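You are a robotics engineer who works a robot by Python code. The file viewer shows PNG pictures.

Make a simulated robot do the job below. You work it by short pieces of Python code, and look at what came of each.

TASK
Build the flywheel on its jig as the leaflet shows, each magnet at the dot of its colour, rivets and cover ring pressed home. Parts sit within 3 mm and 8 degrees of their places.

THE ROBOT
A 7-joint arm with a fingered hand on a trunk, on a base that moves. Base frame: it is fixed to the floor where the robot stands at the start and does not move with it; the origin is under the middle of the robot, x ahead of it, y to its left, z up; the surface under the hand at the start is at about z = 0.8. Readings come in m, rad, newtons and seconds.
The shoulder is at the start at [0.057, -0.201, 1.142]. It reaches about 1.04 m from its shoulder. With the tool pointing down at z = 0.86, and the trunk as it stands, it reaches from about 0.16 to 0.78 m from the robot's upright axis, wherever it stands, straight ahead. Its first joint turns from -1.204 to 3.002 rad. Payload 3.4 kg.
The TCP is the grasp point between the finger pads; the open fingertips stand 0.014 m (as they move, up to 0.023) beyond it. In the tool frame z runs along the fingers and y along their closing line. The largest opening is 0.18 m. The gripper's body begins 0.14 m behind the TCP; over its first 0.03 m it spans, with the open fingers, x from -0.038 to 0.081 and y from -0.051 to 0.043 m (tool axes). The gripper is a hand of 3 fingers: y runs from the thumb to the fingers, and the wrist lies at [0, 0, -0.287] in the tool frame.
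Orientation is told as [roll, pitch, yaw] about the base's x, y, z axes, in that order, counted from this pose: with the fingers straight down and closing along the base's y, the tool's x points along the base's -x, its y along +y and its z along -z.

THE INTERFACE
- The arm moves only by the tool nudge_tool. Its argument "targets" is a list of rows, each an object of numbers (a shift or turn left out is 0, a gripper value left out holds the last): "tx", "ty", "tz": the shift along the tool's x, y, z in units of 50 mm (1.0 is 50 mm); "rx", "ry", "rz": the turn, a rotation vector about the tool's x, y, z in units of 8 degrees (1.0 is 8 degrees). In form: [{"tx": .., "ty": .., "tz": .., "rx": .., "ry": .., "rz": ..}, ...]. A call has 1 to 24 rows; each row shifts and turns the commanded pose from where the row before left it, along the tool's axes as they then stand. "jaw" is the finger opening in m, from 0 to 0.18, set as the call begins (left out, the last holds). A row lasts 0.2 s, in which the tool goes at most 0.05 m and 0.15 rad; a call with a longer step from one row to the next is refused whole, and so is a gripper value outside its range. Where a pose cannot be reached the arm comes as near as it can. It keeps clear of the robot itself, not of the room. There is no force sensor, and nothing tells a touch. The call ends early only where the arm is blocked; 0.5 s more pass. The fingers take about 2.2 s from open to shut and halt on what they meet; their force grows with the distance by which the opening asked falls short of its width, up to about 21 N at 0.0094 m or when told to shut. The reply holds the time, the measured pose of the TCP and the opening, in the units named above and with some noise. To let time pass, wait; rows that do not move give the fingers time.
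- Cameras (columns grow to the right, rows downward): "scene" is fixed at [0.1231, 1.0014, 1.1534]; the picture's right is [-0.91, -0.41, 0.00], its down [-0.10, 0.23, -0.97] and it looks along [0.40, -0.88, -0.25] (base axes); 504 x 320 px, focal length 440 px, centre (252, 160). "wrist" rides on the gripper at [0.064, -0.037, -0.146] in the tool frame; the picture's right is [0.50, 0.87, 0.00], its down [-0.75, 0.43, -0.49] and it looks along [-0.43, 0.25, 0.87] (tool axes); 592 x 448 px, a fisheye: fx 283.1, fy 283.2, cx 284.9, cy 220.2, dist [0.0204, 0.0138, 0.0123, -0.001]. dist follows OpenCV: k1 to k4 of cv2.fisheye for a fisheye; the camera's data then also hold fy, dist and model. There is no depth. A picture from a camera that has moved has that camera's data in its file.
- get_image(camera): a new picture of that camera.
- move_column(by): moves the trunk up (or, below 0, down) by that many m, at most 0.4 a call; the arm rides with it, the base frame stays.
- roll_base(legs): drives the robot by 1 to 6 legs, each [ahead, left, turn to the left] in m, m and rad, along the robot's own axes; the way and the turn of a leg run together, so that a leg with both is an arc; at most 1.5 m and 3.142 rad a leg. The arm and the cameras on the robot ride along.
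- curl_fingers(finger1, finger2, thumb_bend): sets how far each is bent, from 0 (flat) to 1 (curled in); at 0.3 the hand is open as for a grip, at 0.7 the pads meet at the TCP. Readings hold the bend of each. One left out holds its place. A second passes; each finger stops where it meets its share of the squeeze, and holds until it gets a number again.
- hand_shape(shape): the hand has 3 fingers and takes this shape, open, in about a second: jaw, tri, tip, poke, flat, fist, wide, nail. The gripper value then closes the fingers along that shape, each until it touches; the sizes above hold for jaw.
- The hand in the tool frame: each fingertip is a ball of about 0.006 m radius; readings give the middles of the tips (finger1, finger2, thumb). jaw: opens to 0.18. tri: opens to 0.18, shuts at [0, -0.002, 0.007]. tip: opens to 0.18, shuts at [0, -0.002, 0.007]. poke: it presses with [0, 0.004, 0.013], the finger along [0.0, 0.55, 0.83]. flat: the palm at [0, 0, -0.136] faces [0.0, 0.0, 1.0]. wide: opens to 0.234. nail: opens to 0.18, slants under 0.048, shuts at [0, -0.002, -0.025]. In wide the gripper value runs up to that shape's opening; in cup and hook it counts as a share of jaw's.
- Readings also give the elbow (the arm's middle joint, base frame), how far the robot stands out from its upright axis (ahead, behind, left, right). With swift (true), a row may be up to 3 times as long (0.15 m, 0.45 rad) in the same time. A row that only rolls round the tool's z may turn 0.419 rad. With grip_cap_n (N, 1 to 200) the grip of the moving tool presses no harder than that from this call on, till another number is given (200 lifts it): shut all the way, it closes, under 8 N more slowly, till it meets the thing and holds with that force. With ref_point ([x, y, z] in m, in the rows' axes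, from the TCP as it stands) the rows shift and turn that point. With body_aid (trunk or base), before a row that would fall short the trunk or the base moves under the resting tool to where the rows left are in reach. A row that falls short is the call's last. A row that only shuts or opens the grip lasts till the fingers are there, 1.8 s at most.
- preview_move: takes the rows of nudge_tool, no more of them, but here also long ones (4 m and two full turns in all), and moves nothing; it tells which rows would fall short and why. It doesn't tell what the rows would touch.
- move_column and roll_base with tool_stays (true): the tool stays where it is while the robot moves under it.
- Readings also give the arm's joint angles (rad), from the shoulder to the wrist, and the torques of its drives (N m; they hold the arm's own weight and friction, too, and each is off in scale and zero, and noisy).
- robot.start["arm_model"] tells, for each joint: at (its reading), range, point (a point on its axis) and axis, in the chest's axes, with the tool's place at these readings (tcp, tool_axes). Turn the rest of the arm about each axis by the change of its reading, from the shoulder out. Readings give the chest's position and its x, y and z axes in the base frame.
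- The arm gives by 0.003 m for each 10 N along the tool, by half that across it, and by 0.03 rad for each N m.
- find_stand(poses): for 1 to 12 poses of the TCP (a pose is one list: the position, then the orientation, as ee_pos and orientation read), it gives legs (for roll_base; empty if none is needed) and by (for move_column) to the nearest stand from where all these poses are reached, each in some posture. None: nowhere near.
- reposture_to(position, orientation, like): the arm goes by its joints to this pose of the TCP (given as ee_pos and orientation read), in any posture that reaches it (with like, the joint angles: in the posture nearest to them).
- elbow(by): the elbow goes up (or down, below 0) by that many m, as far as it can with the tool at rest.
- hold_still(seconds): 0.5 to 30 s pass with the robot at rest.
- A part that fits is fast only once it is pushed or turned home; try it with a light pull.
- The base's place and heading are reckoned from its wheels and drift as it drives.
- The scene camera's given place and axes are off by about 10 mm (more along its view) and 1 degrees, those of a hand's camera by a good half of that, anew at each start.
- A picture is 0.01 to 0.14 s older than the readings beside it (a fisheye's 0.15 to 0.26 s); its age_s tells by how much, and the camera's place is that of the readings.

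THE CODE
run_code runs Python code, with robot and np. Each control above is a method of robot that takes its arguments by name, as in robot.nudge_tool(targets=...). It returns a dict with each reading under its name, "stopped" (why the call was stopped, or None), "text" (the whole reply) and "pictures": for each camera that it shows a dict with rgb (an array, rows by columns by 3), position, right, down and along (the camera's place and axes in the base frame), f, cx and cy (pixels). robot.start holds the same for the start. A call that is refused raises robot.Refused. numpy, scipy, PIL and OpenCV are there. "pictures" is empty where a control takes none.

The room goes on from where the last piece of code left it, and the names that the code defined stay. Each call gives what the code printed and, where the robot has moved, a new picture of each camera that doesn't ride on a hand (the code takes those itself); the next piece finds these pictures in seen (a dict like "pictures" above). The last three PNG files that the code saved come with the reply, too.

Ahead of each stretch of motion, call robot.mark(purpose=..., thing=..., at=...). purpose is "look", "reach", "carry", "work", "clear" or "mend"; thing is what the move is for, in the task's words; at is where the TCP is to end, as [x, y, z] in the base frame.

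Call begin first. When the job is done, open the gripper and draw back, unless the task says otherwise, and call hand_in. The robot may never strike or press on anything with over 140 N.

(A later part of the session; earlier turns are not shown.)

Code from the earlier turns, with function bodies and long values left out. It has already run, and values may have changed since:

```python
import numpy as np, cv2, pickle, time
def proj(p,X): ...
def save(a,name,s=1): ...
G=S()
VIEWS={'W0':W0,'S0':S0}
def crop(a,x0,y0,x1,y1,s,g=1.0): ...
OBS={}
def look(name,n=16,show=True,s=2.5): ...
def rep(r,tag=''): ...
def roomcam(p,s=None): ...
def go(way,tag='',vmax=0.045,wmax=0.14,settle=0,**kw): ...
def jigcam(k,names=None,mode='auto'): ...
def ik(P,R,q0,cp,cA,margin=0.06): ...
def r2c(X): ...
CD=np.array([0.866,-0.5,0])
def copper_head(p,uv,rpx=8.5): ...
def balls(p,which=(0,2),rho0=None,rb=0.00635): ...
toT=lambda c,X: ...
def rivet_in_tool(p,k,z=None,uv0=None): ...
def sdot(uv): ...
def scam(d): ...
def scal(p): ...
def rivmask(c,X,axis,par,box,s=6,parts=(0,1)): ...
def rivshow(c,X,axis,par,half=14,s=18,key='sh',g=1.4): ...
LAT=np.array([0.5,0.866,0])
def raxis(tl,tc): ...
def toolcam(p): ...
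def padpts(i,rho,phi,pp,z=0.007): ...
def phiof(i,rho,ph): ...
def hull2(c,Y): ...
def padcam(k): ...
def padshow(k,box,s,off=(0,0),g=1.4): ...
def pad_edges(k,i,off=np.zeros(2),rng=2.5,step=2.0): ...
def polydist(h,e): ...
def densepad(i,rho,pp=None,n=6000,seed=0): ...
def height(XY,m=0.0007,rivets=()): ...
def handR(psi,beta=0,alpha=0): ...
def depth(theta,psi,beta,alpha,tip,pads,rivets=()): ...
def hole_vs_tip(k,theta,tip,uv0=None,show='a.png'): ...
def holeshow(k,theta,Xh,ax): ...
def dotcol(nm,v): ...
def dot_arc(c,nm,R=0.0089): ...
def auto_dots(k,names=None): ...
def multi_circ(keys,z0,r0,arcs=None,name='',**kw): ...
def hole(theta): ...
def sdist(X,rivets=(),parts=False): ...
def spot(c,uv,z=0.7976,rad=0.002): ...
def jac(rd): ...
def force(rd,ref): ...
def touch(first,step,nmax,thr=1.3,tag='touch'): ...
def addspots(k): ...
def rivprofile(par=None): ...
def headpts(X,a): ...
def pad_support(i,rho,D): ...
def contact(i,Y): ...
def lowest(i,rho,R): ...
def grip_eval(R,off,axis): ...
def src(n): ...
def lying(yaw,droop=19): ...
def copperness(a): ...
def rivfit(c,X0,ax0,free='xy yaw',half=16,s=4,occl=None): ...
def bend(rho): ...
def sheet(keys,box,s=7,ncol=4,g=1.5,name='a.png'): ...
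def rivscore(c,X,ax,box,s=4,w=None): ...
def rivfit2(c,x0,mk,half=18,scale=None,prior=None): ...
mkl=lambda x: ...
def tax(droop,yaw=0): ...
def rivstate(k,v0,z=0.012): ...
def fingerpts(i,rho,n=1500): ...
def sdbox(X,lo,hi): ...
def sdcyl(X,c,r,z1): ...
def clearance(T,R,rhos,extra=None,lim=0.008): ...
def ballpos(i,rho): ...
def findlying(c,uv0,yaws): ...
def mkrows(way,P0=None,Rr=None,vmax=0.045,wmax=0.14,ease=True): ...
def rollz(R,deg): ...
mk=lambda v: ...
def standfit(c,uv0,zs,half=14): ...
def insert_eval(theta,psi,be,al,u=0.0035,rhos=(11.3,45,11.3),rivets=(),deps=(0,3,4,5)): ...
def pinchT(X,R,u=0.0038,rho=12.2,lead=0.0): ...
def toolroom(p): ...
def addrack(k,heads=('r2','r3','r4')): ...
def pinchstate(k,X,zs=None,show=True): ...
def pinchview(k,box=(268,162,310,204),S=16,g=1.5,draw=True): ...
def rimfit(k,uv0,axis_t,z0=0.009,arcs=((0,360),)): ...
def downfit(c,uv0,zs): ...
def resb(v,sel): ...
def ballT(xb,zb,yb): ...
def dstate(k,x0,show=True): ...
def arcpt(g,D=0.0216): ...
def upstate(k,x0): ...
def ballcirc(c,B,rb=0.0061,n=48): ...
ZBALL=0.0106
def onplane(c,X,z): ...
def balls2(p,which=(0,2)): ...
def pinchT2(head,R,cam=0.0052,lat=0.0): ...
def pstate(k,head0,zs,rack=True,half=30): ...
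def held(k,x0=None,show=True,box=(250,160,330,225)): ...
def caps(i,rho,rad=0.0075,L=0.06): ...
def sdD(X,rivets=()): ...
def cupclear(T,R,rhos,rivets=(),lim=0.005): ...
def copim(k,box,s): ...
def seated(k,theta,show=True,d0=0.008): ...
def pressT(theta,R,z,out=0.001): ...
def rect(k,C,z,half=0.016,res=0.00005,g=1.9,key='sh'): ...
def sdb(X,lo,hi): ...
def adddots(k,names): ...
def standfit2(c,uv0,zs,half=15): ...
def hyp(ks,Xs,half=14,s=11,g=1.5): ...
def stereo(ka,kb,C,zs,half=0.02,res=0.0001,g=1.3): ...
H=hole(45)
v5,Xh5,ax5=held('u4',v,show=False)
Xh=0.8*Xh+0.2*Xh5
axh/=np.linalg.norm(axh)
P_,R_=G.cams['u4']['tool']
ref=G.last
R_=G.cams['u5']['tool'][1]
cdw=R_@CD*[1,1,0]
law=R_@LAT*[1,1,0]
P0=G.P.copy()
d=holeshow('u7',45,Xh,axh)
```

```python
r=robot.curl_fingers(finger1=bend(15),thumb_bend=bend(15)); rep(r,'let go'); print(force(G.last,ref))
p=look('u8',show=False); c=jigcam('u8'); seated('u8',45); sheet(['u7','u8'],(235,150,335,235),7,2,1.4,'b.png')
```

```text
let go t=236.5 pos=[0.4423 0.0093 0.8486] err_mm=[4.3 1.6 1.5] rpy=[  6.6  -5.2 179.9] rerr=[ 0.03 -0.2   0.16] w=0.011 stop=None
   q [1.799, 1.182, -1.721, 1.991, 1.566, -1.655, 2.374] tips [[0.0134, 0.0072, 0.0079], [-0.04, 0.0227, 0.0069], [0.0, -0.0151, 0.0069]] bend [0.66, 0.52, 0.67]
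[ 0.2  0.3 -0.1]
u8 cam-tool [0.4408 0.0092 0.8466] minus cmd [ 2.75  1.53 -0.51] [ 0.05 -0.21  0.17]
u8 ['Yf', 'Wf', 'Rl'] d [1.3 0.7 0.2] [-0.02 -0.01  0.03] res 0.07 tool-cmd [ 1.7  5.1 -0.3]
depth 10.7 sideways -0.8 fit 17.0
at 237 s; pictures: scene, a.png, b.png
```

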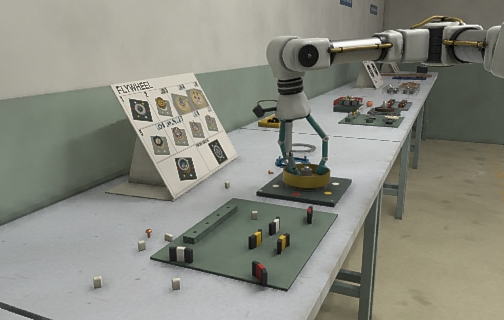

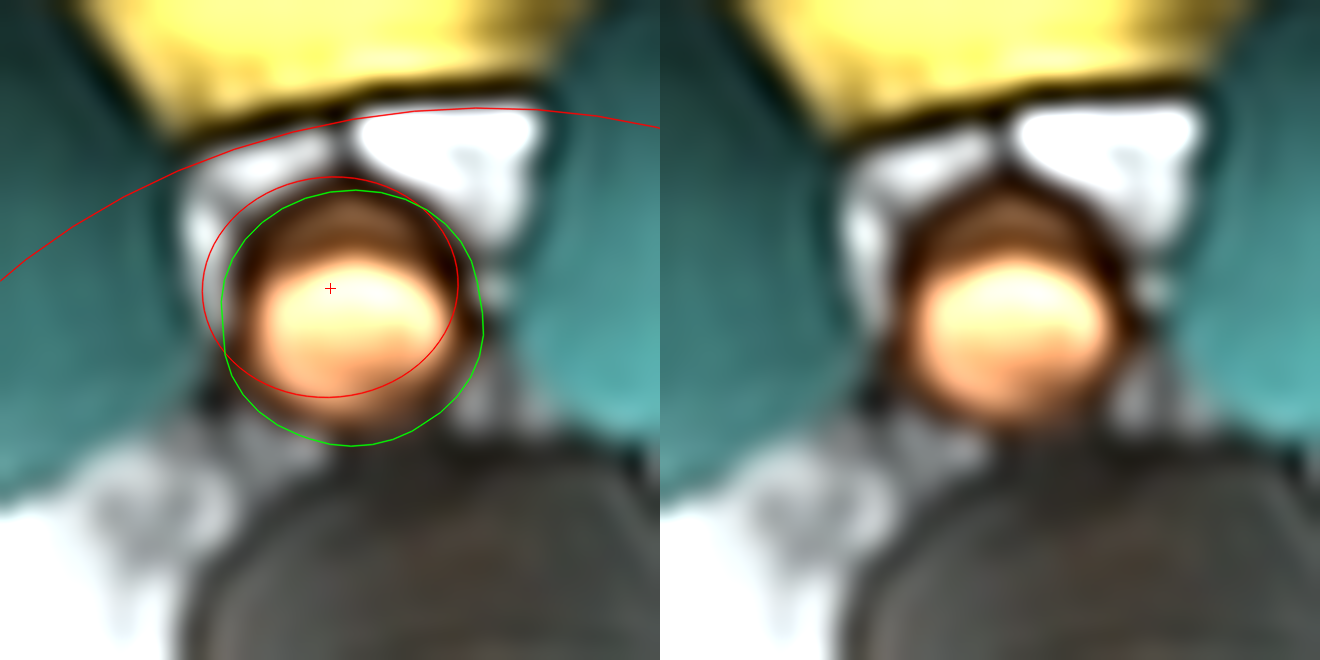

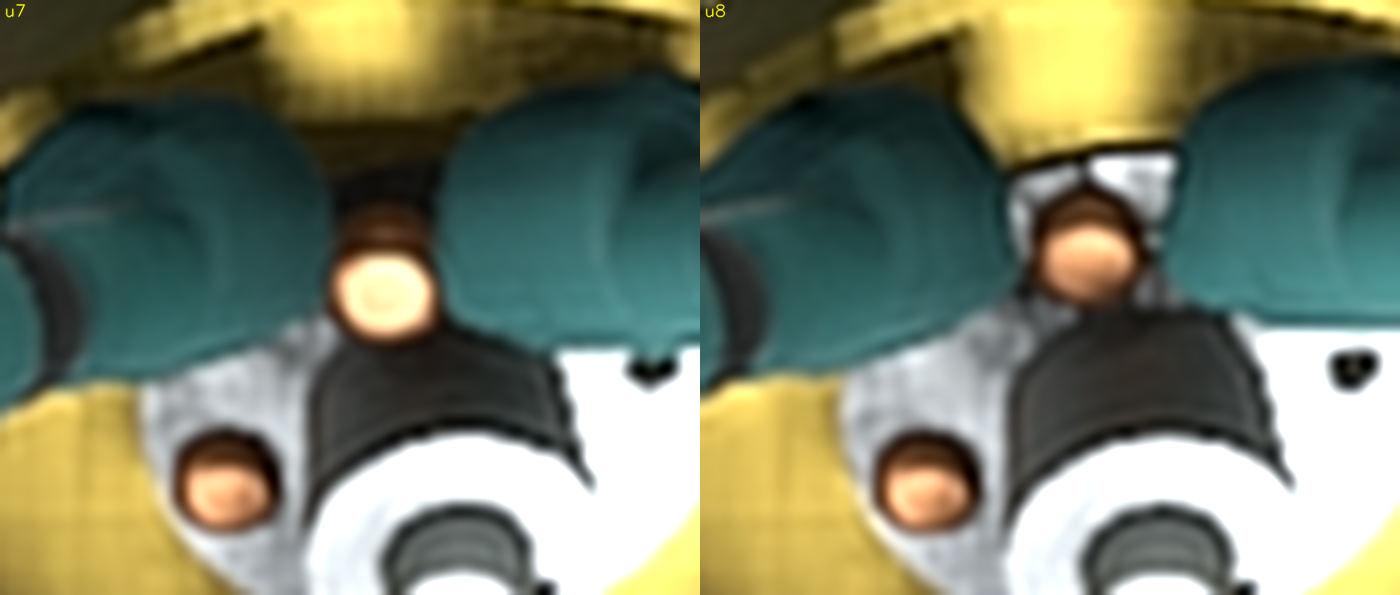

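```python
def presshome(theta,k,side=0.0,dz=0.017,tag='p'):
    off=G.cams[k]['tool'][0]-G.P; R=handR(theta+132,3.5,-5); H=hole(theta)
    Tq=pressT(theta,R,0.0061+0.0065)+R@LAT*side*[1,1,0]-off
    print(cupclear(Tq+off-[0,0,0.0078],R,(7,46,7),(),0.005))
    robot.mark(purpose='work',thing='rivet',at=(Tq-[0,0,0.008]).tolist())
    go([(Tq,R)],'up',grip_cap_n=8)
    r=robot.curl_fingers(finger1=bend(6.5),thumb_bend=bend(6.5)); rep(r,'tips together'); ref=r
    p=look(tag+'0',n=6,show=False); c=jigcam(tag+'0'); P_,R_=c['tool']; m=P_+R_@(CD*0.002+[0,0,ZBALL])-H; print('tips over the hole',np.round(m*1e3,1))
    go([(Tq-[0,0,dz],None,0.0035)],'press',settle=2); print('F',force(G.last,ref))
    p=look(tag+'1',n=6,show=False); c=jigcam(tag+'1'); P_,R_=c['tool']; m=P_+R_@(CD*0.002+[0,0,ZBALL])-H; print('tips over the hole',np.round(m*1e3,1))
    sheet([tag+'0',tag+'1'],(220,140,360,230),5,2,1.5,'a.png'); return Tq
Tq=presshome(45,'u8',0.0005,tag='up')
```

```text
[{'floor': 3.0, 'wall': 1.7, 'flange': -0.9, 'boss': 1.5, 'pin': 0.9}, {'flange': 3.0, 'pin': 4.8}, {'floor': 2.2, 'wall': 1.3, 'flange': -1.7}]
up t=237.3 pos=[0.4421 0.0104 0.8535] err_mm=[3.4 2.6 1.5] rpy=[  5.8  -2.5 177. ] rerr=[-0.31 -0.1   0.18] w=0.0123 stop=None
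   q [1.801, 1.215, -1.71, 2.028, 1.548, -1.628, 2.429] tips [[0.0129, 0.008, 0.0078], [-0.04, 0.0227, 0.0069], [-0.0003, -0.0149, 0.008]] bend [0.66, 0.52, 0.66]
tips together t=238.1 pos=[0.4417 0.0101 0.8535] err_mm=[3.  2.3 1.5] rpy=[  5.8  -2.5 177. ] rerr=[-0.31 -0.1   0.18] w=0.0 stop=None
   q [1.801, 1.215, -1.71, 2.028, 1.548, -1.63, 2.429] tips [[0.0061, 0.0039, 0.008], [-0.04, 0.0227, 0.0069], [0.0005, -0.0071, 0.0068]] bend [0.7, 0.52, 0.7]
up0 cam-tool [0.4414 0.0097 0.852 ] minus cmd [2.74 1.87 0.08] [-0.35 -0.02  0.29]
up0 ['Yf', 'Wf', 'Rl'] d [ 0.5  0.2 -0.6] [-0.02 -0.01 -0.04] res 0.06 tool-cmd [ 0.9  5.  -0.5]
tips over the hole [ 0.2  0.  12.4]
press t=239.6 pos=[0.4453 0.0103 0.8474] err_mm=[ 6.6  2.5 12.4] rpy=[  6.1  -1.8 177.2] rerr=[-0.58 -0.77  0.3 ] w=0.0 stop=None
   q [1.782, 1.211, -1.71, 2.019, 1.525, -1.609, 2.428] tips [[0.004, 0.0035, 0.0057], [-0.04, 0.0227, 0.0069], [0.0005, -0.0071, 0.0068]] bend [0.7, 0.52, 0.7]
F [ 3.2 -0.9 20.9]
up1 cam-tool [0.4444 0.0101 0.8453] minus cmd [ 5.75  2.32 10.3 ] [-0.56 -0.85  0.25]
up1 ['Yf', 'Wf', 'Rl'] d [0.3 0.3 0.7] [-0.01 -0.01 -0.01] res 0.04 tool-cmd [ 3.8  5.5 11. ]
tips over the hole [3.2 0.5 6.9]
at 240 s; pictures: scene, a.png
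```

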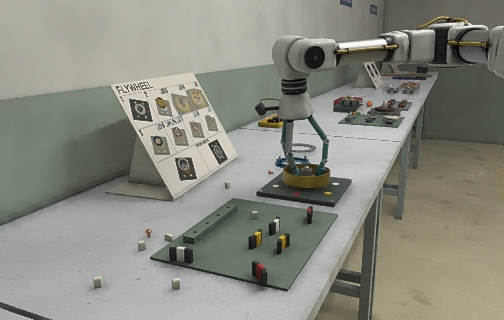

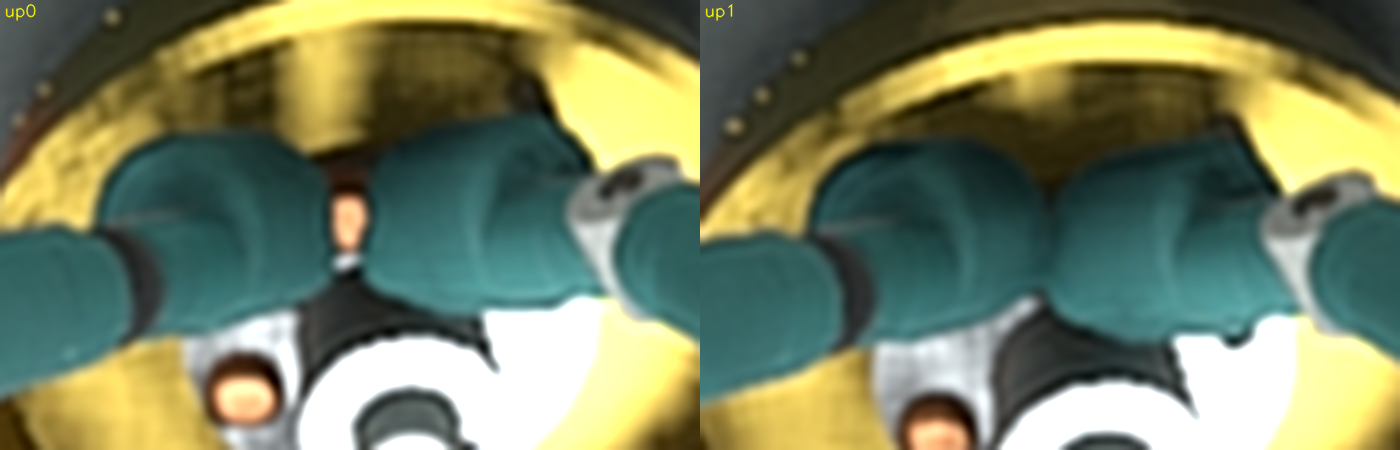

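```python
H4=np.array([0.6145,0.3873,0.811]); Rp=handR(0,0,-8); OFFp=np.array([-0.0007,0.0065,-0.0006]); Tp=pinchT2(H4,Rp,0.005)-OFFp
robot.mark(purpose='clear',thing='rivet',at=(Tq+[0,0,0.04]).tolist())
go([(Tq+[0,0,0.002],None,0.012),(Tq+[0,0,0.034],handR(-183,2,-3),0.025)],'off')
robot.mark(purpose='reach',thing='rivet',at=Tp.tolist())
A=Tq+[0.012,0.025,0.050]; Bq=Tp+[-0.012,-0.025,0.060]; Ra=handR(-183,0,0)
go([(A,Ra),((A+Bq)/2+[0,0,0.004],rollz(Ra,91.5),0.045,0.40),(Bq,rollz(Ra,183),0.045,0.40),(Tp+[0,0,0.016],Rp,0.025)],'to r4')
r=robot.curl_fingers(finger1=bend(17.2),thumb_bend=bend(17.2)); rep(r,'set')
X,B,c=pstate('v0',H4,H4[2]-0.0133); save(crop(c['sh'],0,0,592,448,2.5),'b.png')
```

```text
off t=240.9 pos=[0.4418 0.0105 0.8865] err_mm=[3.1 2.7 0.5] rpy=[  3.6  -1.1 177.2] rerr=[-0.4  -0.43  0.27] w=0.0 stop=None
   q [1.864, 1.243, -1.682, 2.035, 1.609, -1.653, 2.409] tips [[0.0049, 0.0026, 0.0077], [-0.04, 0.0227, 0.0069], [0.0003, -0.0071, 0.0078]] bend [0.7, 0.52, 0.7]
Traceback (most recent call last):
  File "code198", line 6, in <module>
    go([(A,Ra),((A+Bq)/2+[0,0,0.004],rollz(Ra,91.5),0.045,0.40),(Bq,rollz(Ra,183),0.045,0.40),(Tp+[0,0,0.016],Rp,0.025)],'to r4')
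    ~~^^^^^^^^^^^^^^^^^^^^^^^^^^^^^^^^^^^^^^^^^^^^^^^^^^^^^^^^^^^^^^^^^^^^^^^^^^^^^^^^^^^^^^^^^^^^^^^^^^^^^^^^^^^^^^^^^^^^^^^^^^^
  File "code36", line 4, in go
    return runposes(poses,tag,**kw)
  File "code5", line 31, in runposes
    r=robot.nudge_tool(targets=torows(ch,G.P,G.R),**kw)
Refused: row 2 steps farther than a row can; nothing moved
at 241 s; pictures: scene
```

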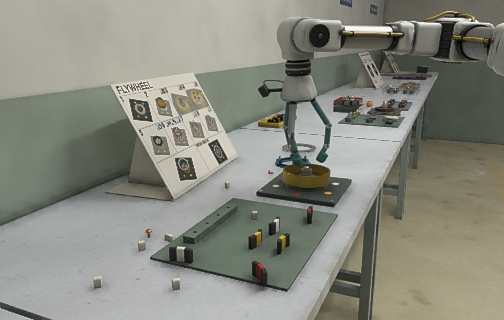

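```python
go([(A,handR(-175,0,-3)),((A+Bq)/2+[0,0,0.004],handR(-91.5,0,-5)),(Bq,handR(-9,0,-7.5)),(Tp+[0,0,0.016],Rp,0.025)],'to r4',wmax=0.148)
r=robot.curl_fingers(finger1=bend(17.2),thumb_bend=bend(17.2)); rep(r,'set')
X,B,c=pstate('v0',H4,H4[2]-0.0133); save(crop(c['sh'],0,0,592,448,2.5),'b.png')
```

```text
to r4 t=246.3 pos=[0.62   0.3859 0.8377] err_mm=[ 1.8  3.4 -1.1] rpy=[ 3.9 -7.2  0.1] rerr=[-0.12 -0.24  0.29] w=0.0 stop=None
   q [1.714, 0.386, -1.656, 1.522, 1.503, -1.381, -0.428] tips [[0.0049, 0.0026, 0.0077], [-0.04, 0.0227, 0.0069], [0.0003, -0.0071, 0.0078]] bend [0.7, 0.52, 0.7]
set t=247.2 pos=[0.62   0.3861 0.8377] err_mm=[ 1.8  3.6 -1.1] rpy=[ 4.1 -7.2 -0.2] rerr=[ 0.05 -0.24  0.08] w=0.013 stop=None
   q [1.714, 0.387, -1.655, 1.524, 1.503, -1.381, -0.426] tips [[0.0132, 0.0081, 0.0066], [-0.04, 0.0227, 0.0069], [0.0002, -0.0174, 0.0057]] bend [0.66, 0.52, 0.65]
v0 cam-tool [0.6197 0.3868 0.8369] minus cmd [ 1.52  4.25 -1.94] [ 0.02 -0.23  0.1 ]
v0 [('rk0', np.float32(3.15), [-0.9, -0.0])]
v0 ['rk0'] d [-0.2  0.4  0.1] [ 0.  0. -0.] res 0.0 tool-cmd [-1.   7.5 -1.9]
head [0.6144 0.3874 0.811 ] fit 7.0 | head-mid cam,lat,z [ -1.38  -0.02 -14.47] | balls cam [np.float64(6.2), np.float64(7.2)] lat [np.float64(13.7), np.float64(-15.4)] z [np.float64(0.8255), np.float64(0.8254)]
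head in tool: cam,lat,z [ 7.42 -0.85 25.12] tool [0.6172 0.39   0.8369]
at 247 s; pictures: scene, a.png, b.png
```

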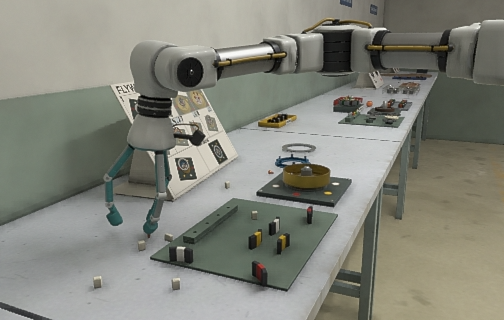

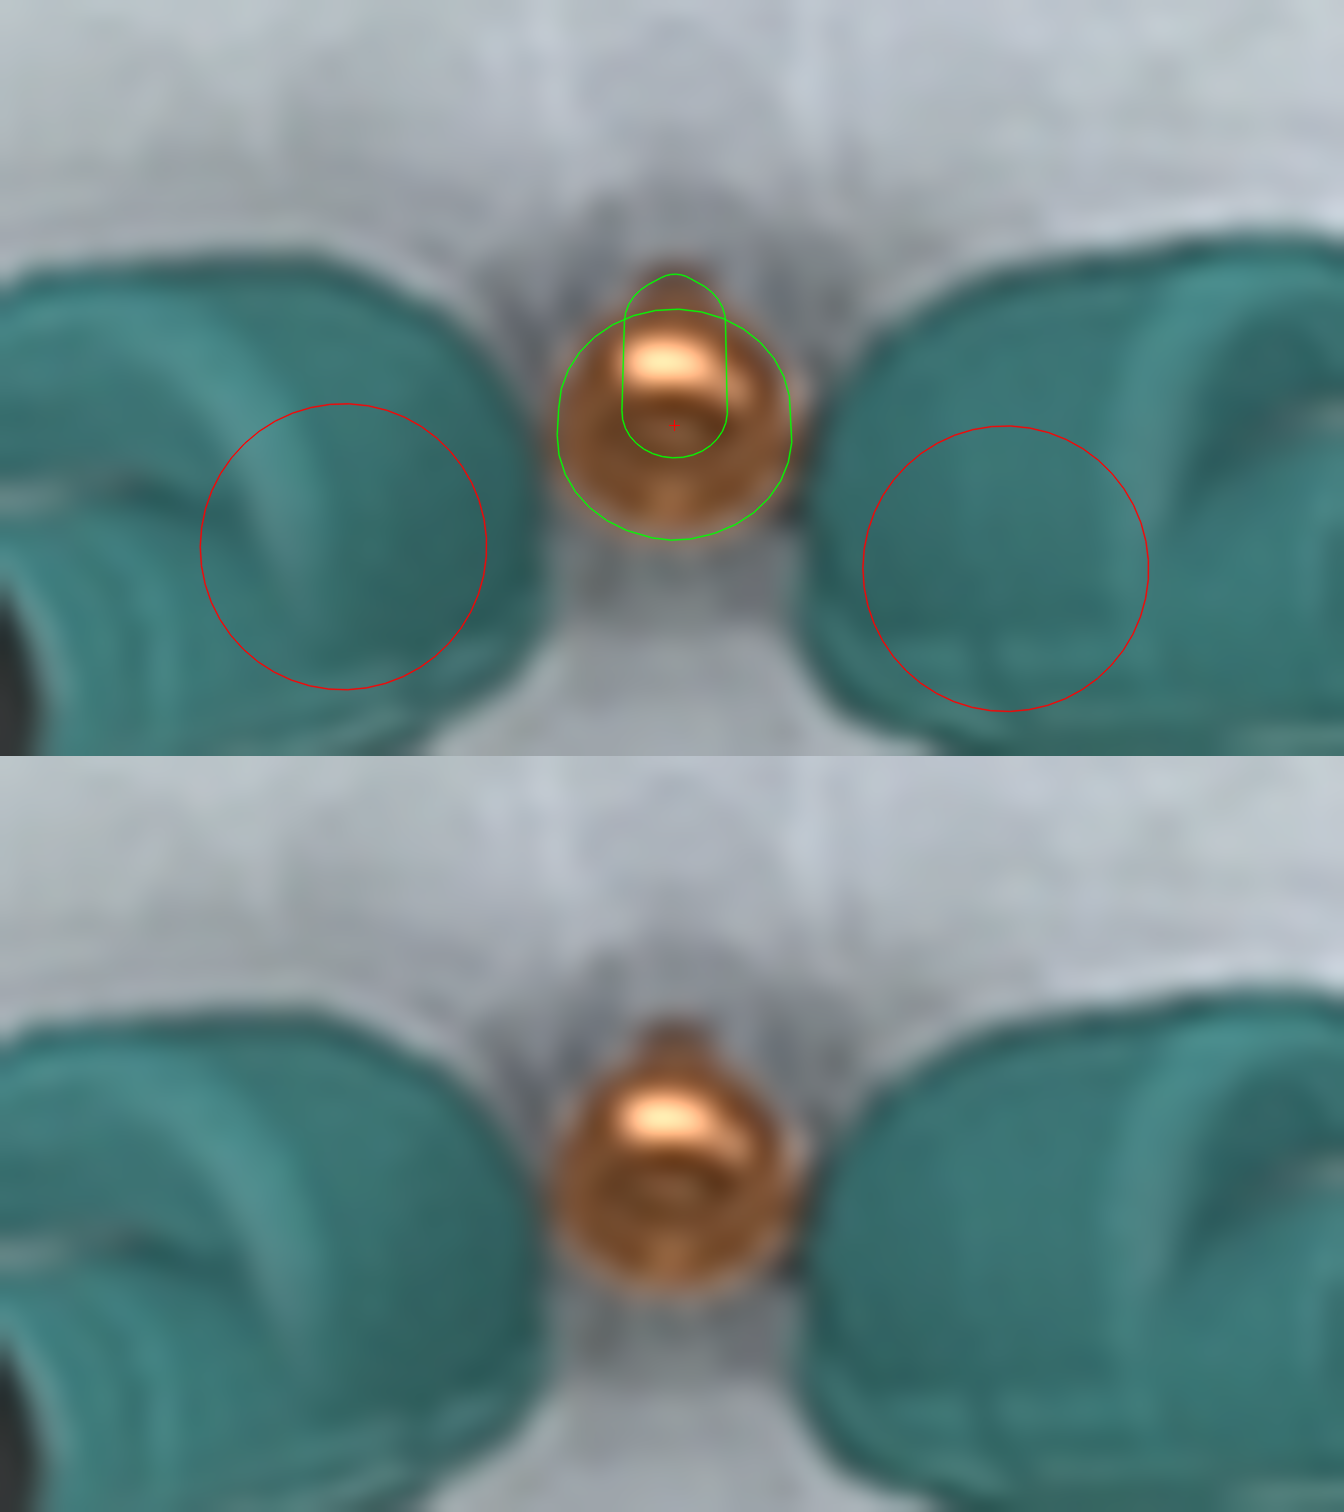

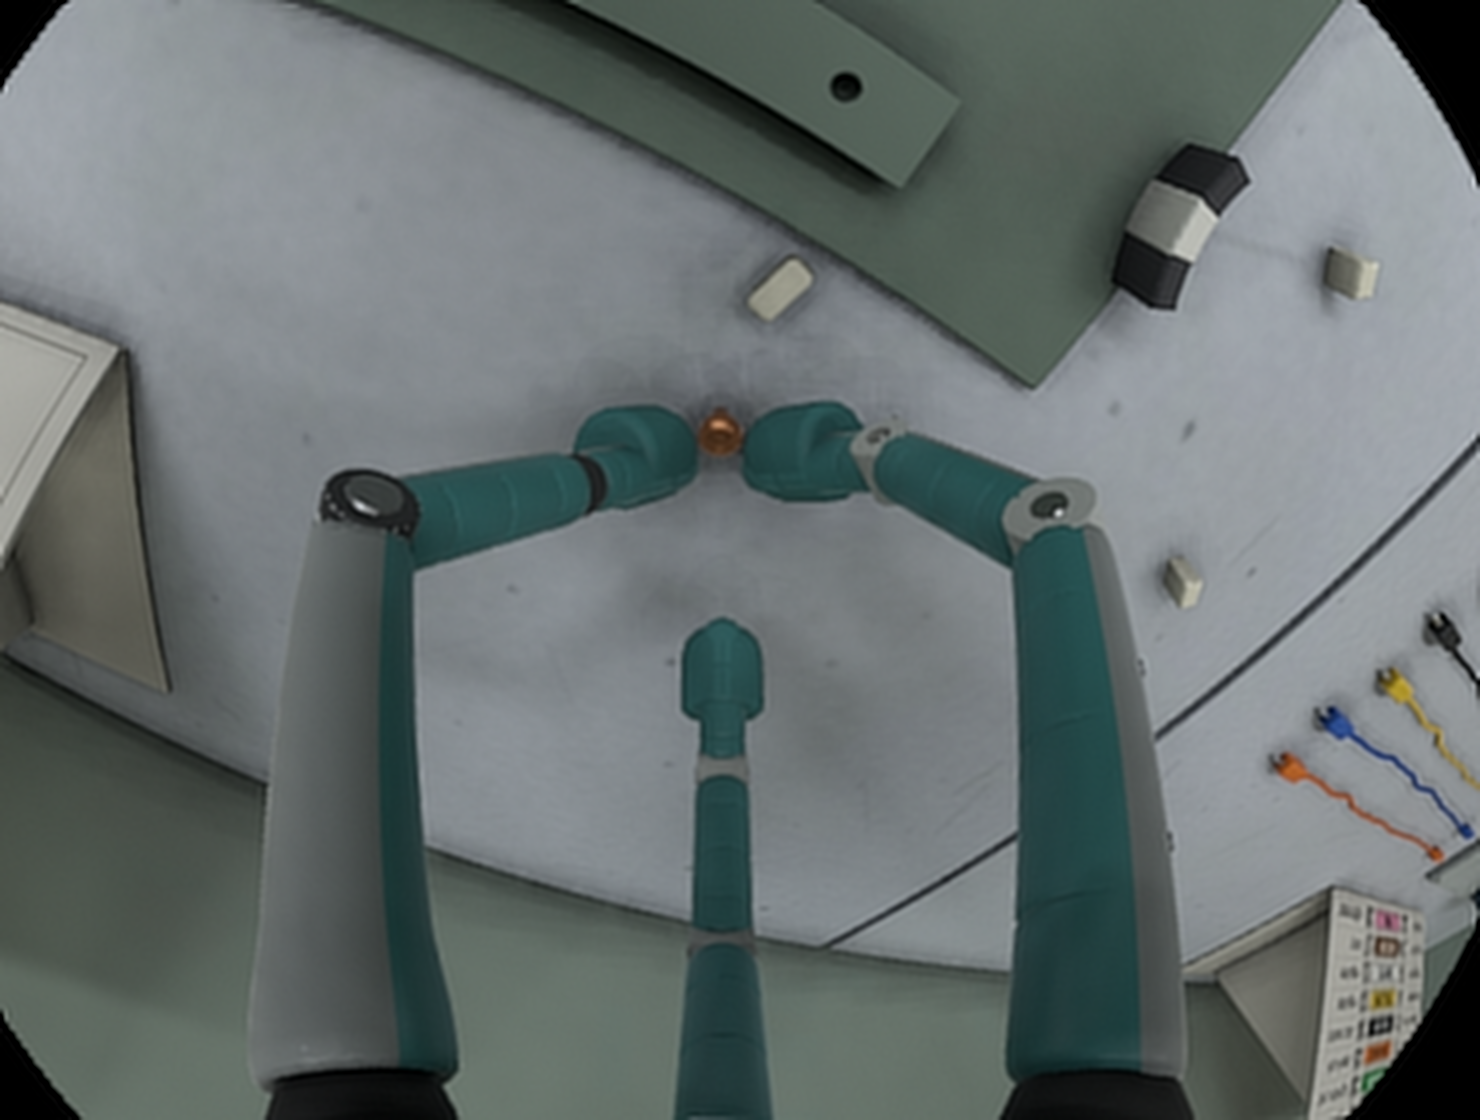

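```python
def tipgap(k,v=189):
    """inner edges of the two tips along a picture row"""
    a=VIEWS[k]['fl']; tl=(a[...,1]-a[...,0])/(a[...,1]+a[...,0]+8); row=tl[v-2:v+3].mean(0); xs=np.arange(260,320,0.05); t=np.interp(xs,np.arange(592),row); i=np.argmin(abs(xs-290))
    l=xs[:i][t[:i]>0.14].max(); r=xs[i:][t[i:]>0.14].min(); return round(l,1),round(r,1),round((r-l)/1.68,1)
print(tipgap('v0'),tipgap('s2',186),tipgap('u1',184))
r=robot.hold_still(seconds=0.5); rep(r,'wait')
p=look('v1',show=False); print(tipgap('v1'))
sheet(['v0','v1','s2','u1'],(245,160,335,215),8,2,1.5,'a.png')
```

```text
(np.float64(277.6), np.float64(297.0), np.float64(11.5)) (np.float64(276.2), np.float64(300.5), np.float64(14.5)) (np.float64(275.1), np.float64(303.7), np.float64(17.1))
wait t=247.7 pos=[0.6201 0.386  0.8377] err_mm=[ 1.9  3.5 -1.1] rpy=[ 4.1 -7.2 -0.2] rerr=[ 0.05 -0.24  0.08] w=0.0151 stop=None
   q [1.714, 0.387, -1.655, 1.524, 1.503, -1.381, -0.426] tips [[0.0155, 0.0075, 0.0085], [-0.04, 0.0227, 0.0069], [0.001, -0.0177, 0.0088]] bend [0.65, 0.52, 0.65]
v1 cam-tool [0.6197 0.3867 0.8369] minus cmd [ 1.53  4.12 -1.94] [ 0.02 -0.23  0.09]
(np.float64(268.8), np.float64(306.0), np.float64(22.2))
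at 248 s; pictures: scene, a.png
```

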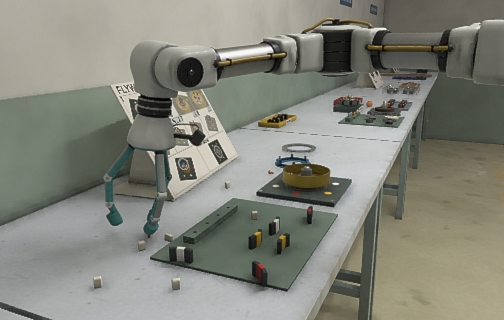

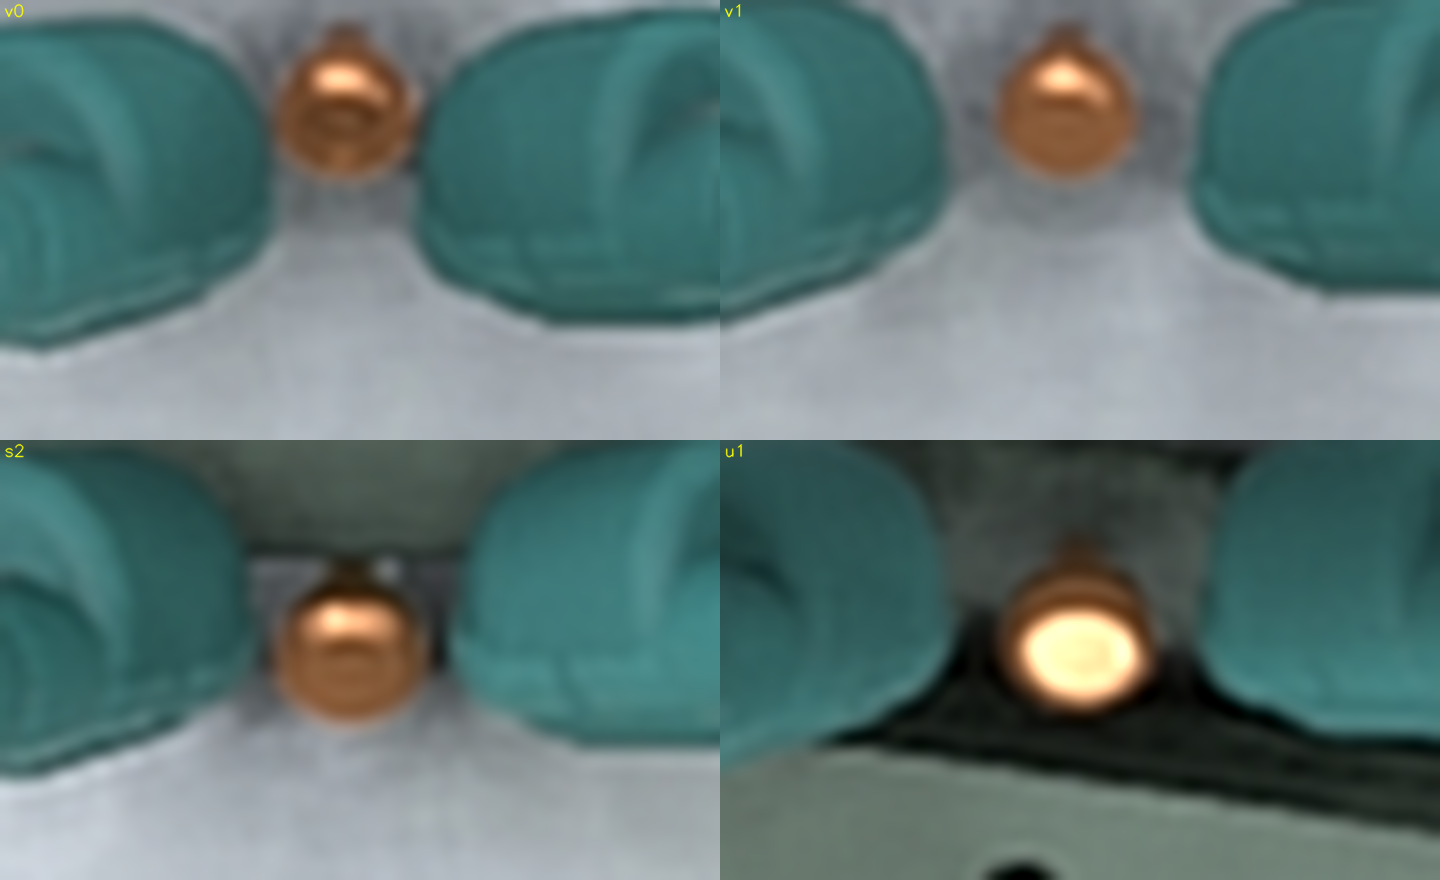

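```python
def reg4(k):
    addrack(k,()); c=roomcam(VIEWS[k]); X,fv=standfit(c,proj(c,H4),H4[2]-0.0133); OBS[k,'r4h']=proj(c,X); return jigcam(k)
c=reg4('v1'); P_,R_=c['tool']; off=P_-G.P
Tp=H4-R_@(CD*0.0055+LAT*(-0.0002)+[0,0,0.0108])-off; print(Tp-G.P)
go([(Tp+[0,0,0.006],None,0.01),(Tp,None,0.003)],'down',settle=2,grip_cap_n=3)
X,B,c=pstate('v2',H4,H4[2]-0.0133); c=reg4('v2'); P_,R_=c['tool']; print(np.round(np.array([CD,LAT,[0,0,1]])@(R_.T@(H4-P_))*1e3,2))
```

```text
v1 [('rk0', np.float32(3.13), [-0.9, -0.1])]
v1 ['rk0', 'r4h'] d [-0.2  0.4  0.2] [-0.    0.   -0.02] res 0.02 tool-cmd [-0.9  7.4 -1.7]
[ 0.00049028 -0.00044975 -0.01461521]
down t=248.7 pos=[0.6224 0.3849 0.8252] err_mm=[3.7 2.8 1. ] rpy=[ 4.  -7.2 -0.1] rerr=[-0.07 -0.24  0.12] w=0.0151 stop=None
   q [1.693, 0.387, -1.663, 1.52, 1.484, -1.363, -0.428] tips [[0.0155, 0.0075, 0.0085], [-0.04, 0.0227, 0.0069], [0.001, -0.0177, 0.0088]] bend [0.65, 0.52, 0.65]
v2 cam-tool [0.6207 0.3854 0.8218] minus cmd [ 2.04  3.29 -2.36] [-0.07 -0.26  0.17]
v2 [('rk0', np.float32(3.16), [-2.0, 0.6])]
v2 ['rk0'] d [-0.8  0.6  0.2] [-0.    0.   -0.01] res 0.01 tool-cmd [-1.   6.8 -2.2]
head [0.6135 0.3872 0.811 ] fit 8.3 | head-mid cam,lat,z [-1.43  1.19  0.57] | balls cam [np.float64(7.2), np.float64(7.7)] lat [np.float64(15.3), np.float64(-16.3)] z [np.float64(0.8104), np.float64(0.8104)]
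head in tool: cam,lat,z [ 5.94  0.73 10.24] tool [0.6177 0.3889 0.822 ]
v2 [('rk0', np.float32(3.16), [-2.0, 0.6])]
v2 ['rk0', 'r4h'] d [-0.6  0.3  1.6] [-0.01  0.01 -0.06] res 0.05 tool-cmd [-0.9  6.4 -0.8]
[ 5.23  0.66 11.78]
at 249 s; pictures: scene, a.png
```

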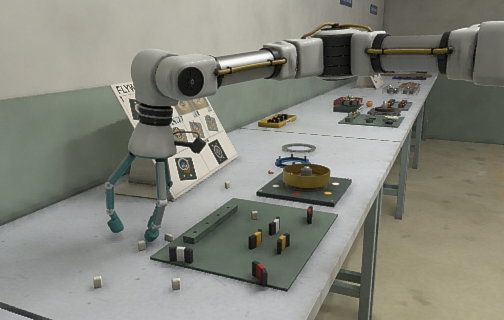

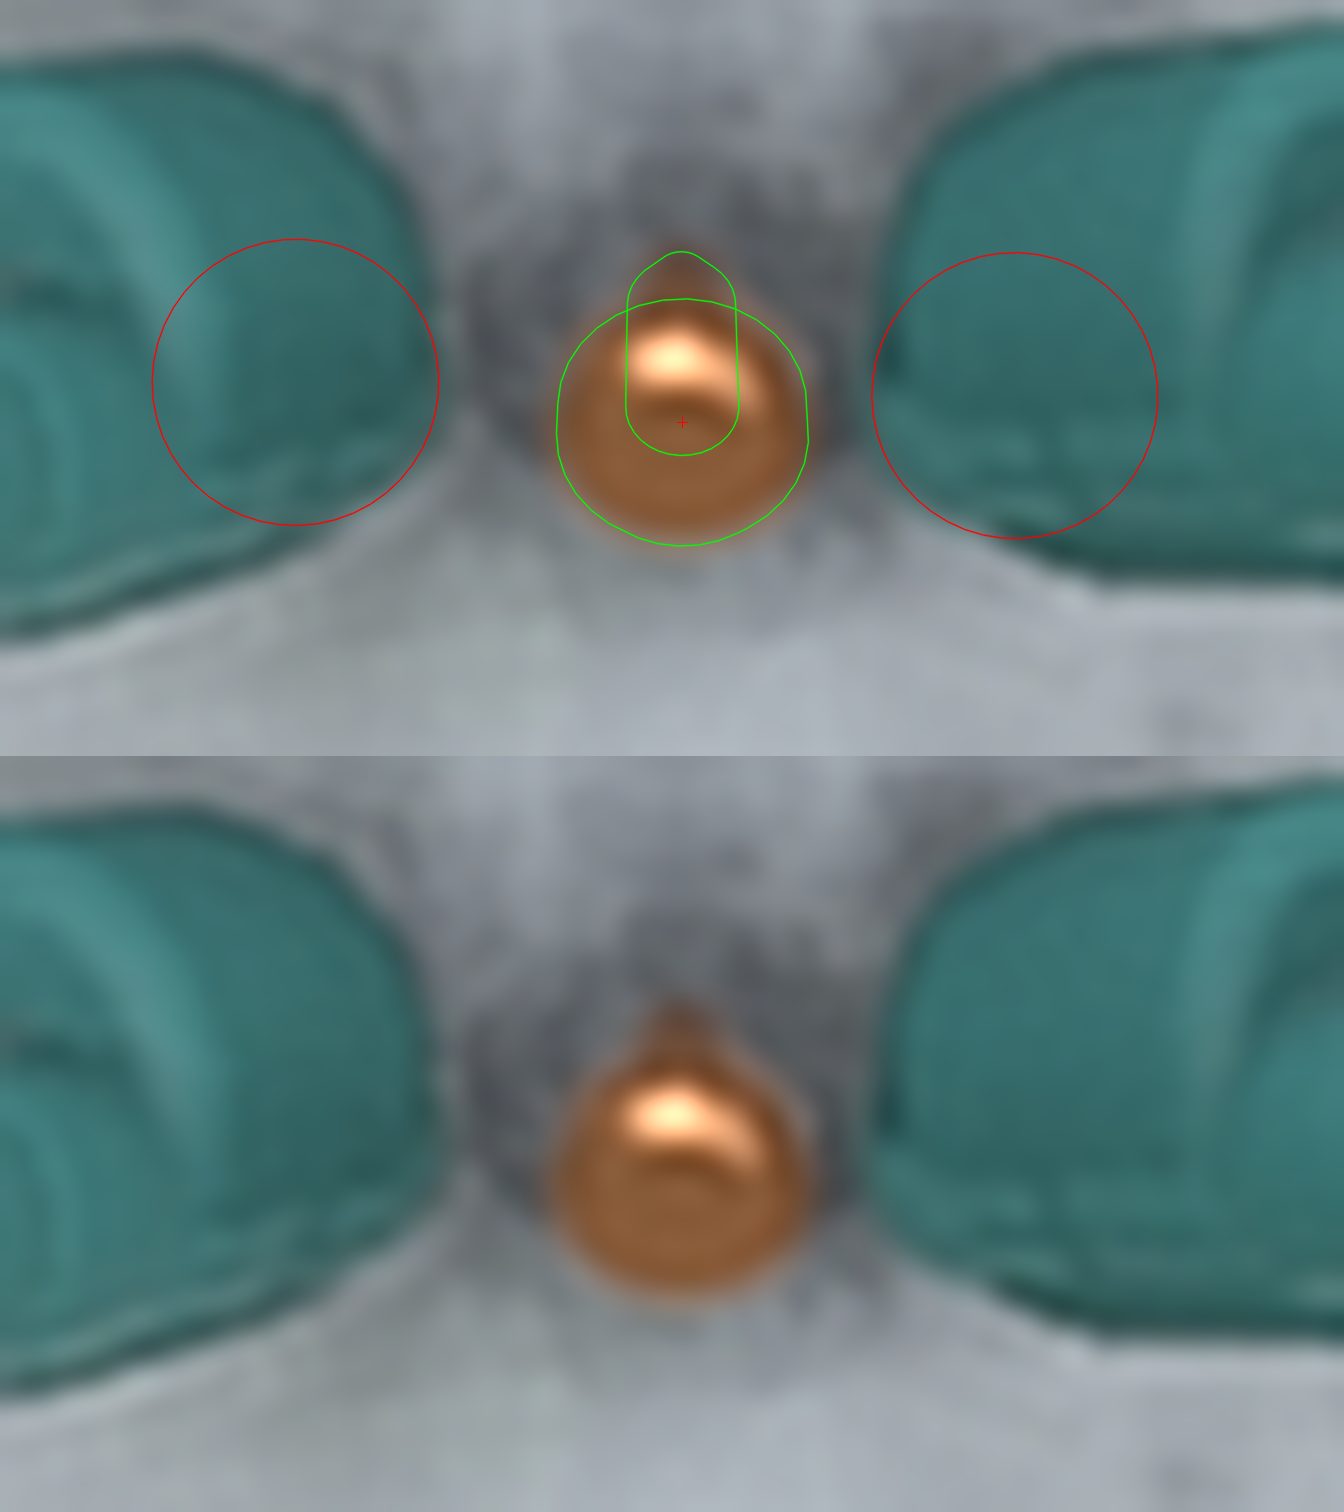

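```python
go([(G.P+R_@(CD*(-0.0003)+LAT*0.0009)*[1,1,0]+[0,0,-0.0007],None)],'trim',settle=1)
r=robot.curl_fingers(finger1=bend(11.8),thumb_bend=bend(11.8)); rep(r,'pinch')
X,B,c=pstate('v3',H4,H4[2]-0.0133)
sheet(['s3','v3'],(245,165,335,225),8,2,1.6,'b.png')
```

```text
trim t=249.3 pos=[0.622  0.3861 0.8232] err_mm=[ 3.5  3.1 -0.3] rpy=[ 4.  -7.1 -0.1] rerr=[-0.01 -0.18  0.13] w=0.0151 stop=None
   q [1.691, 0.386, -1.663, 1.517, 1.484, -1.363, -0.428] tips [[0.0155, 0.0075, 0.0085], [-0.04, 0.0227, 0.0069], [0.001, -0.0177, 0.0088]] bend [0.65, 0.52, 0.65]
pinch t=250.6 pos=[0.622  0.3862 0.8232] err_mm=[ 3.5  3.2 -0.3] rpy=[ 4.  -7.1 -0.1] rerr=[-0.01 -0.18  0.13] w=0.006 stop=None
   q [1.691, 0.386, -1.663, 1.517, 1.484, -1.363, -0.428] tips [[0.0112, 0.0073, 0.0079], [-0.04, 0.0227, 0.0069], [-0.0002, -0.0124, 0.0083]] bend [0.67, 0.52, 0.68]
v3 cam-tool [0.6215 0.3859 0.8223] minus cmd [ 2.99  2.86 -1.22] [-0.17 -0.21  0.2 ]
v3 [('rk0', np.float32(3.17), [-3.2, 1.1])]
v3 ['rk0'] d [-1.3  0.9  0.2] [-0.    0.   -0.01] res 0.01 tool-cmd [-0.6  6.6 -1. ]
head [0.615 0.388 0.811] fit 6.2 | head-mid cam,lat,z [ 0.02 -0.04 -0.32] | balls cam [np.float64(4.9), np.float64(4.8)] lat [np.float64(11.4), np.float64(-11.3)] z [np.float64(0.8113), np.float64(0.8114)]
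head in tool: cam,lat,z [ 4.94  0.04 10.91] tool [0.6179 0.3897 0.8225]
at 251 s; pictures: scene, a.png, b.png
```

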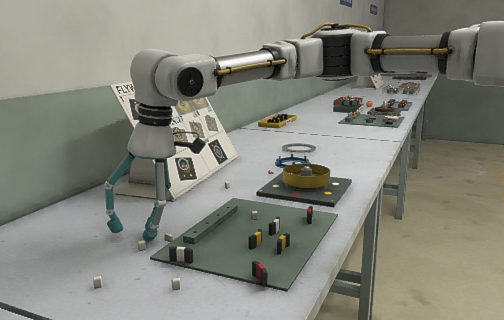

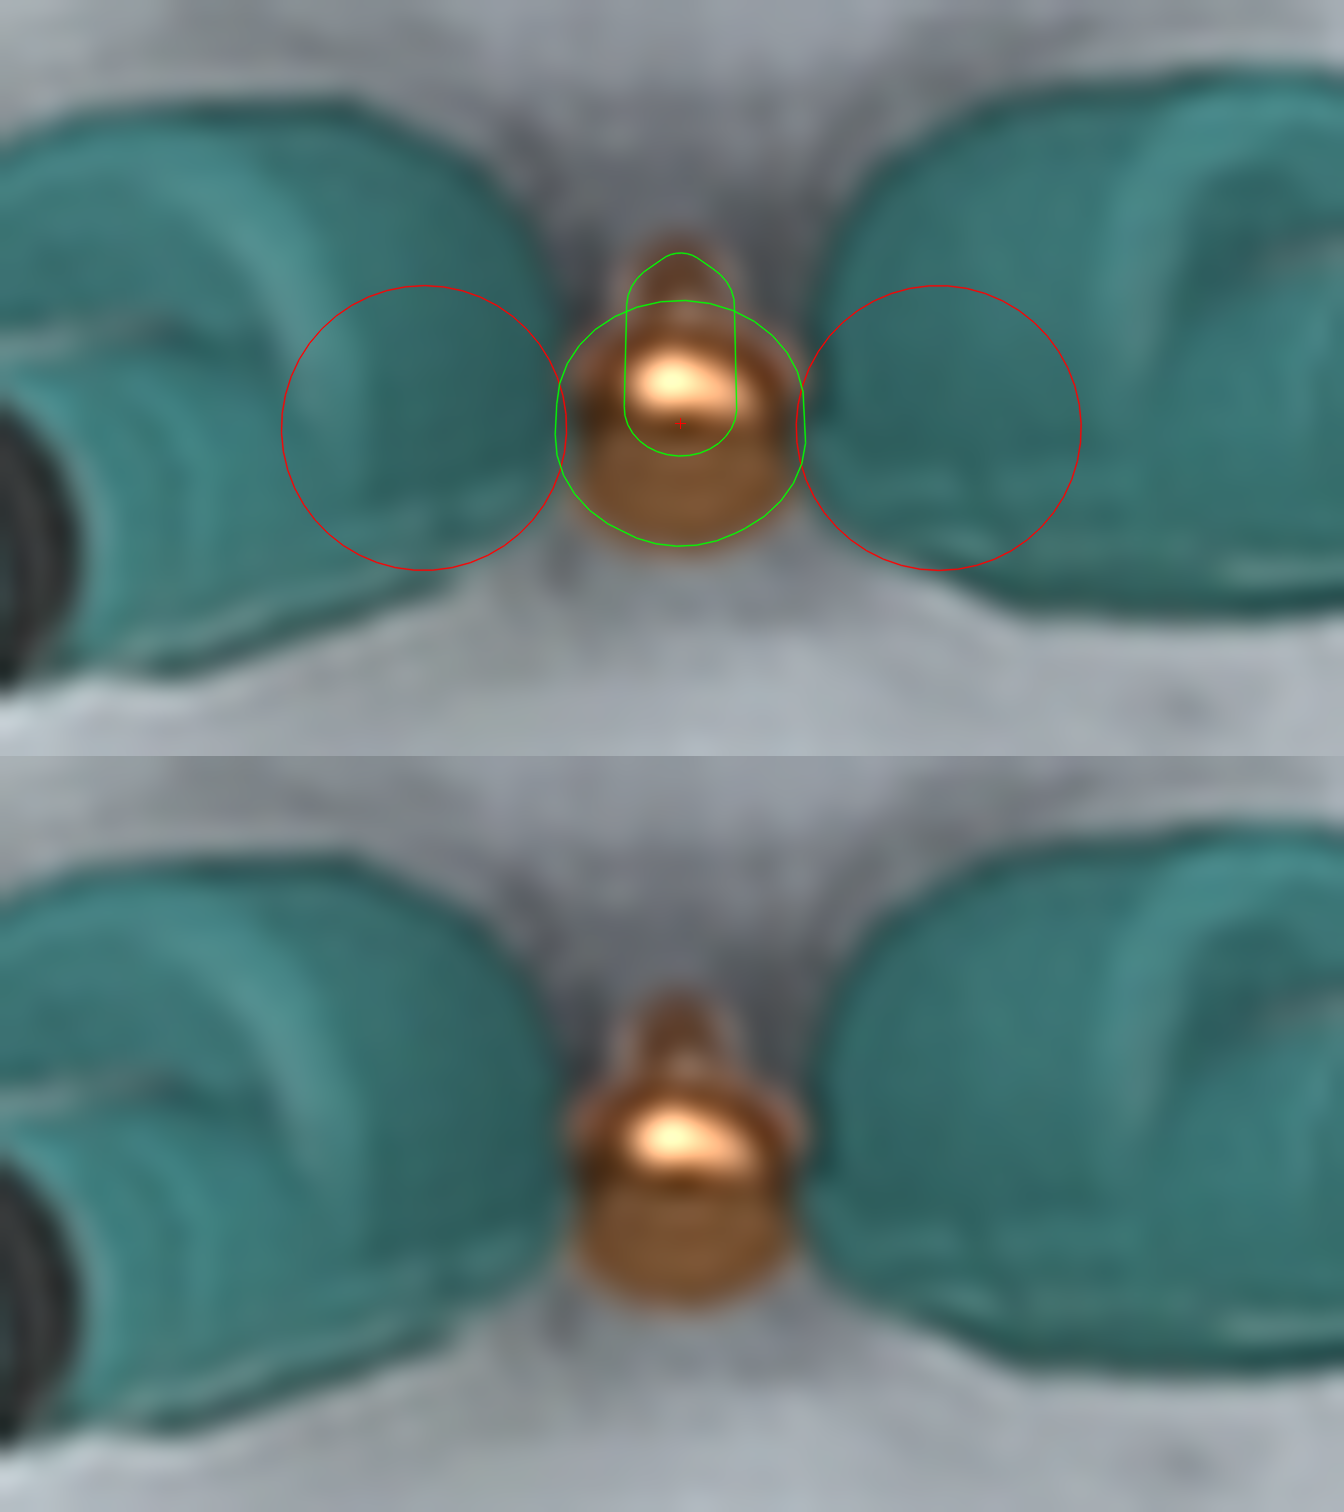

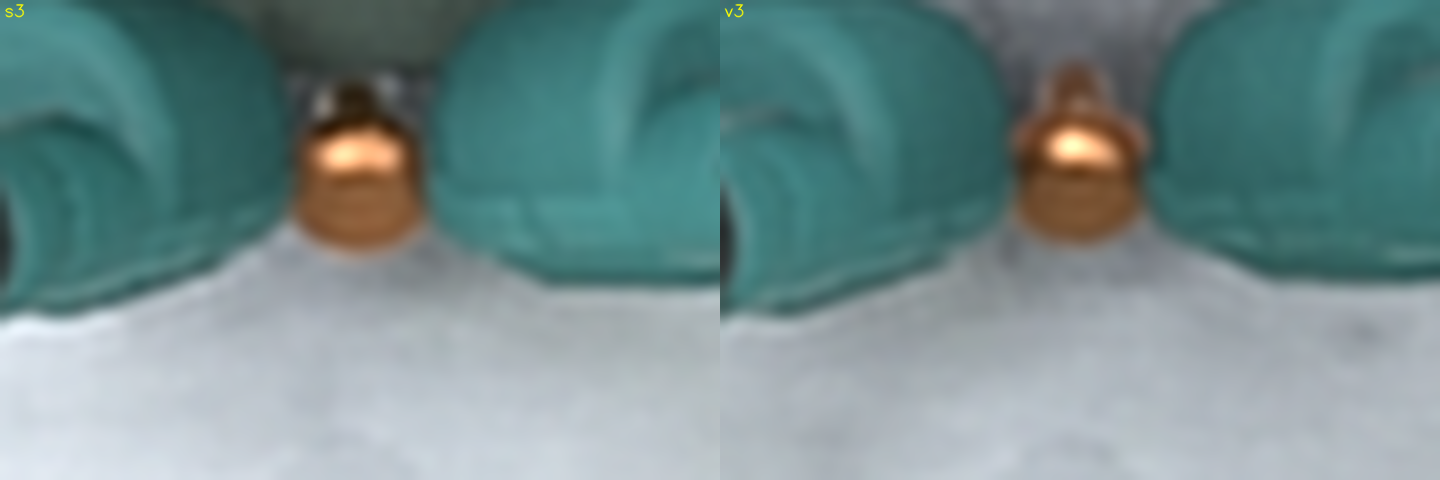

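```python
v,Xh,axh=held('v3',show=False); H=hole(225)
robot.mark(purpose='carry',thing='rivet',at=(H+[0,0,0.02]).tolist())
OFF=np.array([0.0,0.0055,0.0]); Ri=handR(0,2,-7.5); Ti=H-Ri@(Xh-axh*0.0137)-OFF
print(cupclear(Ti+OFF-[0,0,0.005],Ri,(12.5,46,12.5),(135,45)))
P0=G.P.copy()
go([(P0+[0,0,0.010],None,0.005),(P0+[-0.006,-0.012,0.04],None,0.02),(np.r_[P0[:2]+[-0.045,-0.09],0.897],handR(0,1,-8),0.04),(np.r_[Ti[:2]+[0.002,0.004],0.897],Ri,0.045),(Ti+[0,0,0.028],Ri,0.02),(Ti+[0,0,0.010],Ri,0.01)],'over hole',settle=3)
p=look('v4'); c=jigcam('v4'); v5,Xh5,ax5=held('v4',v,show=False); d=holeshow('v4',225,Xh,axh)
sheet(['v3','v4'],(265,160,315,215),12,2,1.8,'b.png')
```

```text
v3 head cam,lat [4.65 0.14] tip leans to cam,lat (deg) [ 6.  -1.8] fit 4.9
[{'wall': 3.1, 'flange': 2.9, 'boss': 0.0, 'pin': 3.2}, {}, {'wall': 3.7, 'flange': 2.1}]
over hole t=255.1 pos=[ 0.4178 -0.0181  0.8635] err_mm=[3.  3.7 0.4] rpy=[ 5.2 -5.7 -0.2] rerr=[-0.34 -0.18  0.06] w=0.0056 stop=None
   q [1.758, 1.47, -1.6, 2.121, 1.599, -1.463, -0.92] tips [[0.0103, 0.006, 0.0083], [-0.04, 0.0227, 0.0069], [-0.0002, -0.0124, 0.0083]] bend [0.67, 0.52, 0.68]
v4 cam-tool [ 0.4163 -0.0191  0.8619] minus cmd [ 1.54  2.66 -1.21] [-0.3  -0.11 -0.04]
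v4 ['L4', 'L6', 'Yn', 'Wn', 'Rr'] d [ 0.7 -0.8  1.3] [ 0.   -0.04  0.04] res 0.16 tool-cmd [-0.   4.7  0.1]
v4 head cam,lat [3.96 0.32] tip leans to cam,lat (deg) [10.6 -2. ] fit 24.1
hole-tip mm [ -0.02   0.89 -10.07] head px [0.12 1.61]
at 255 s; pictures: scene, v4.png, a.png, b.png
```

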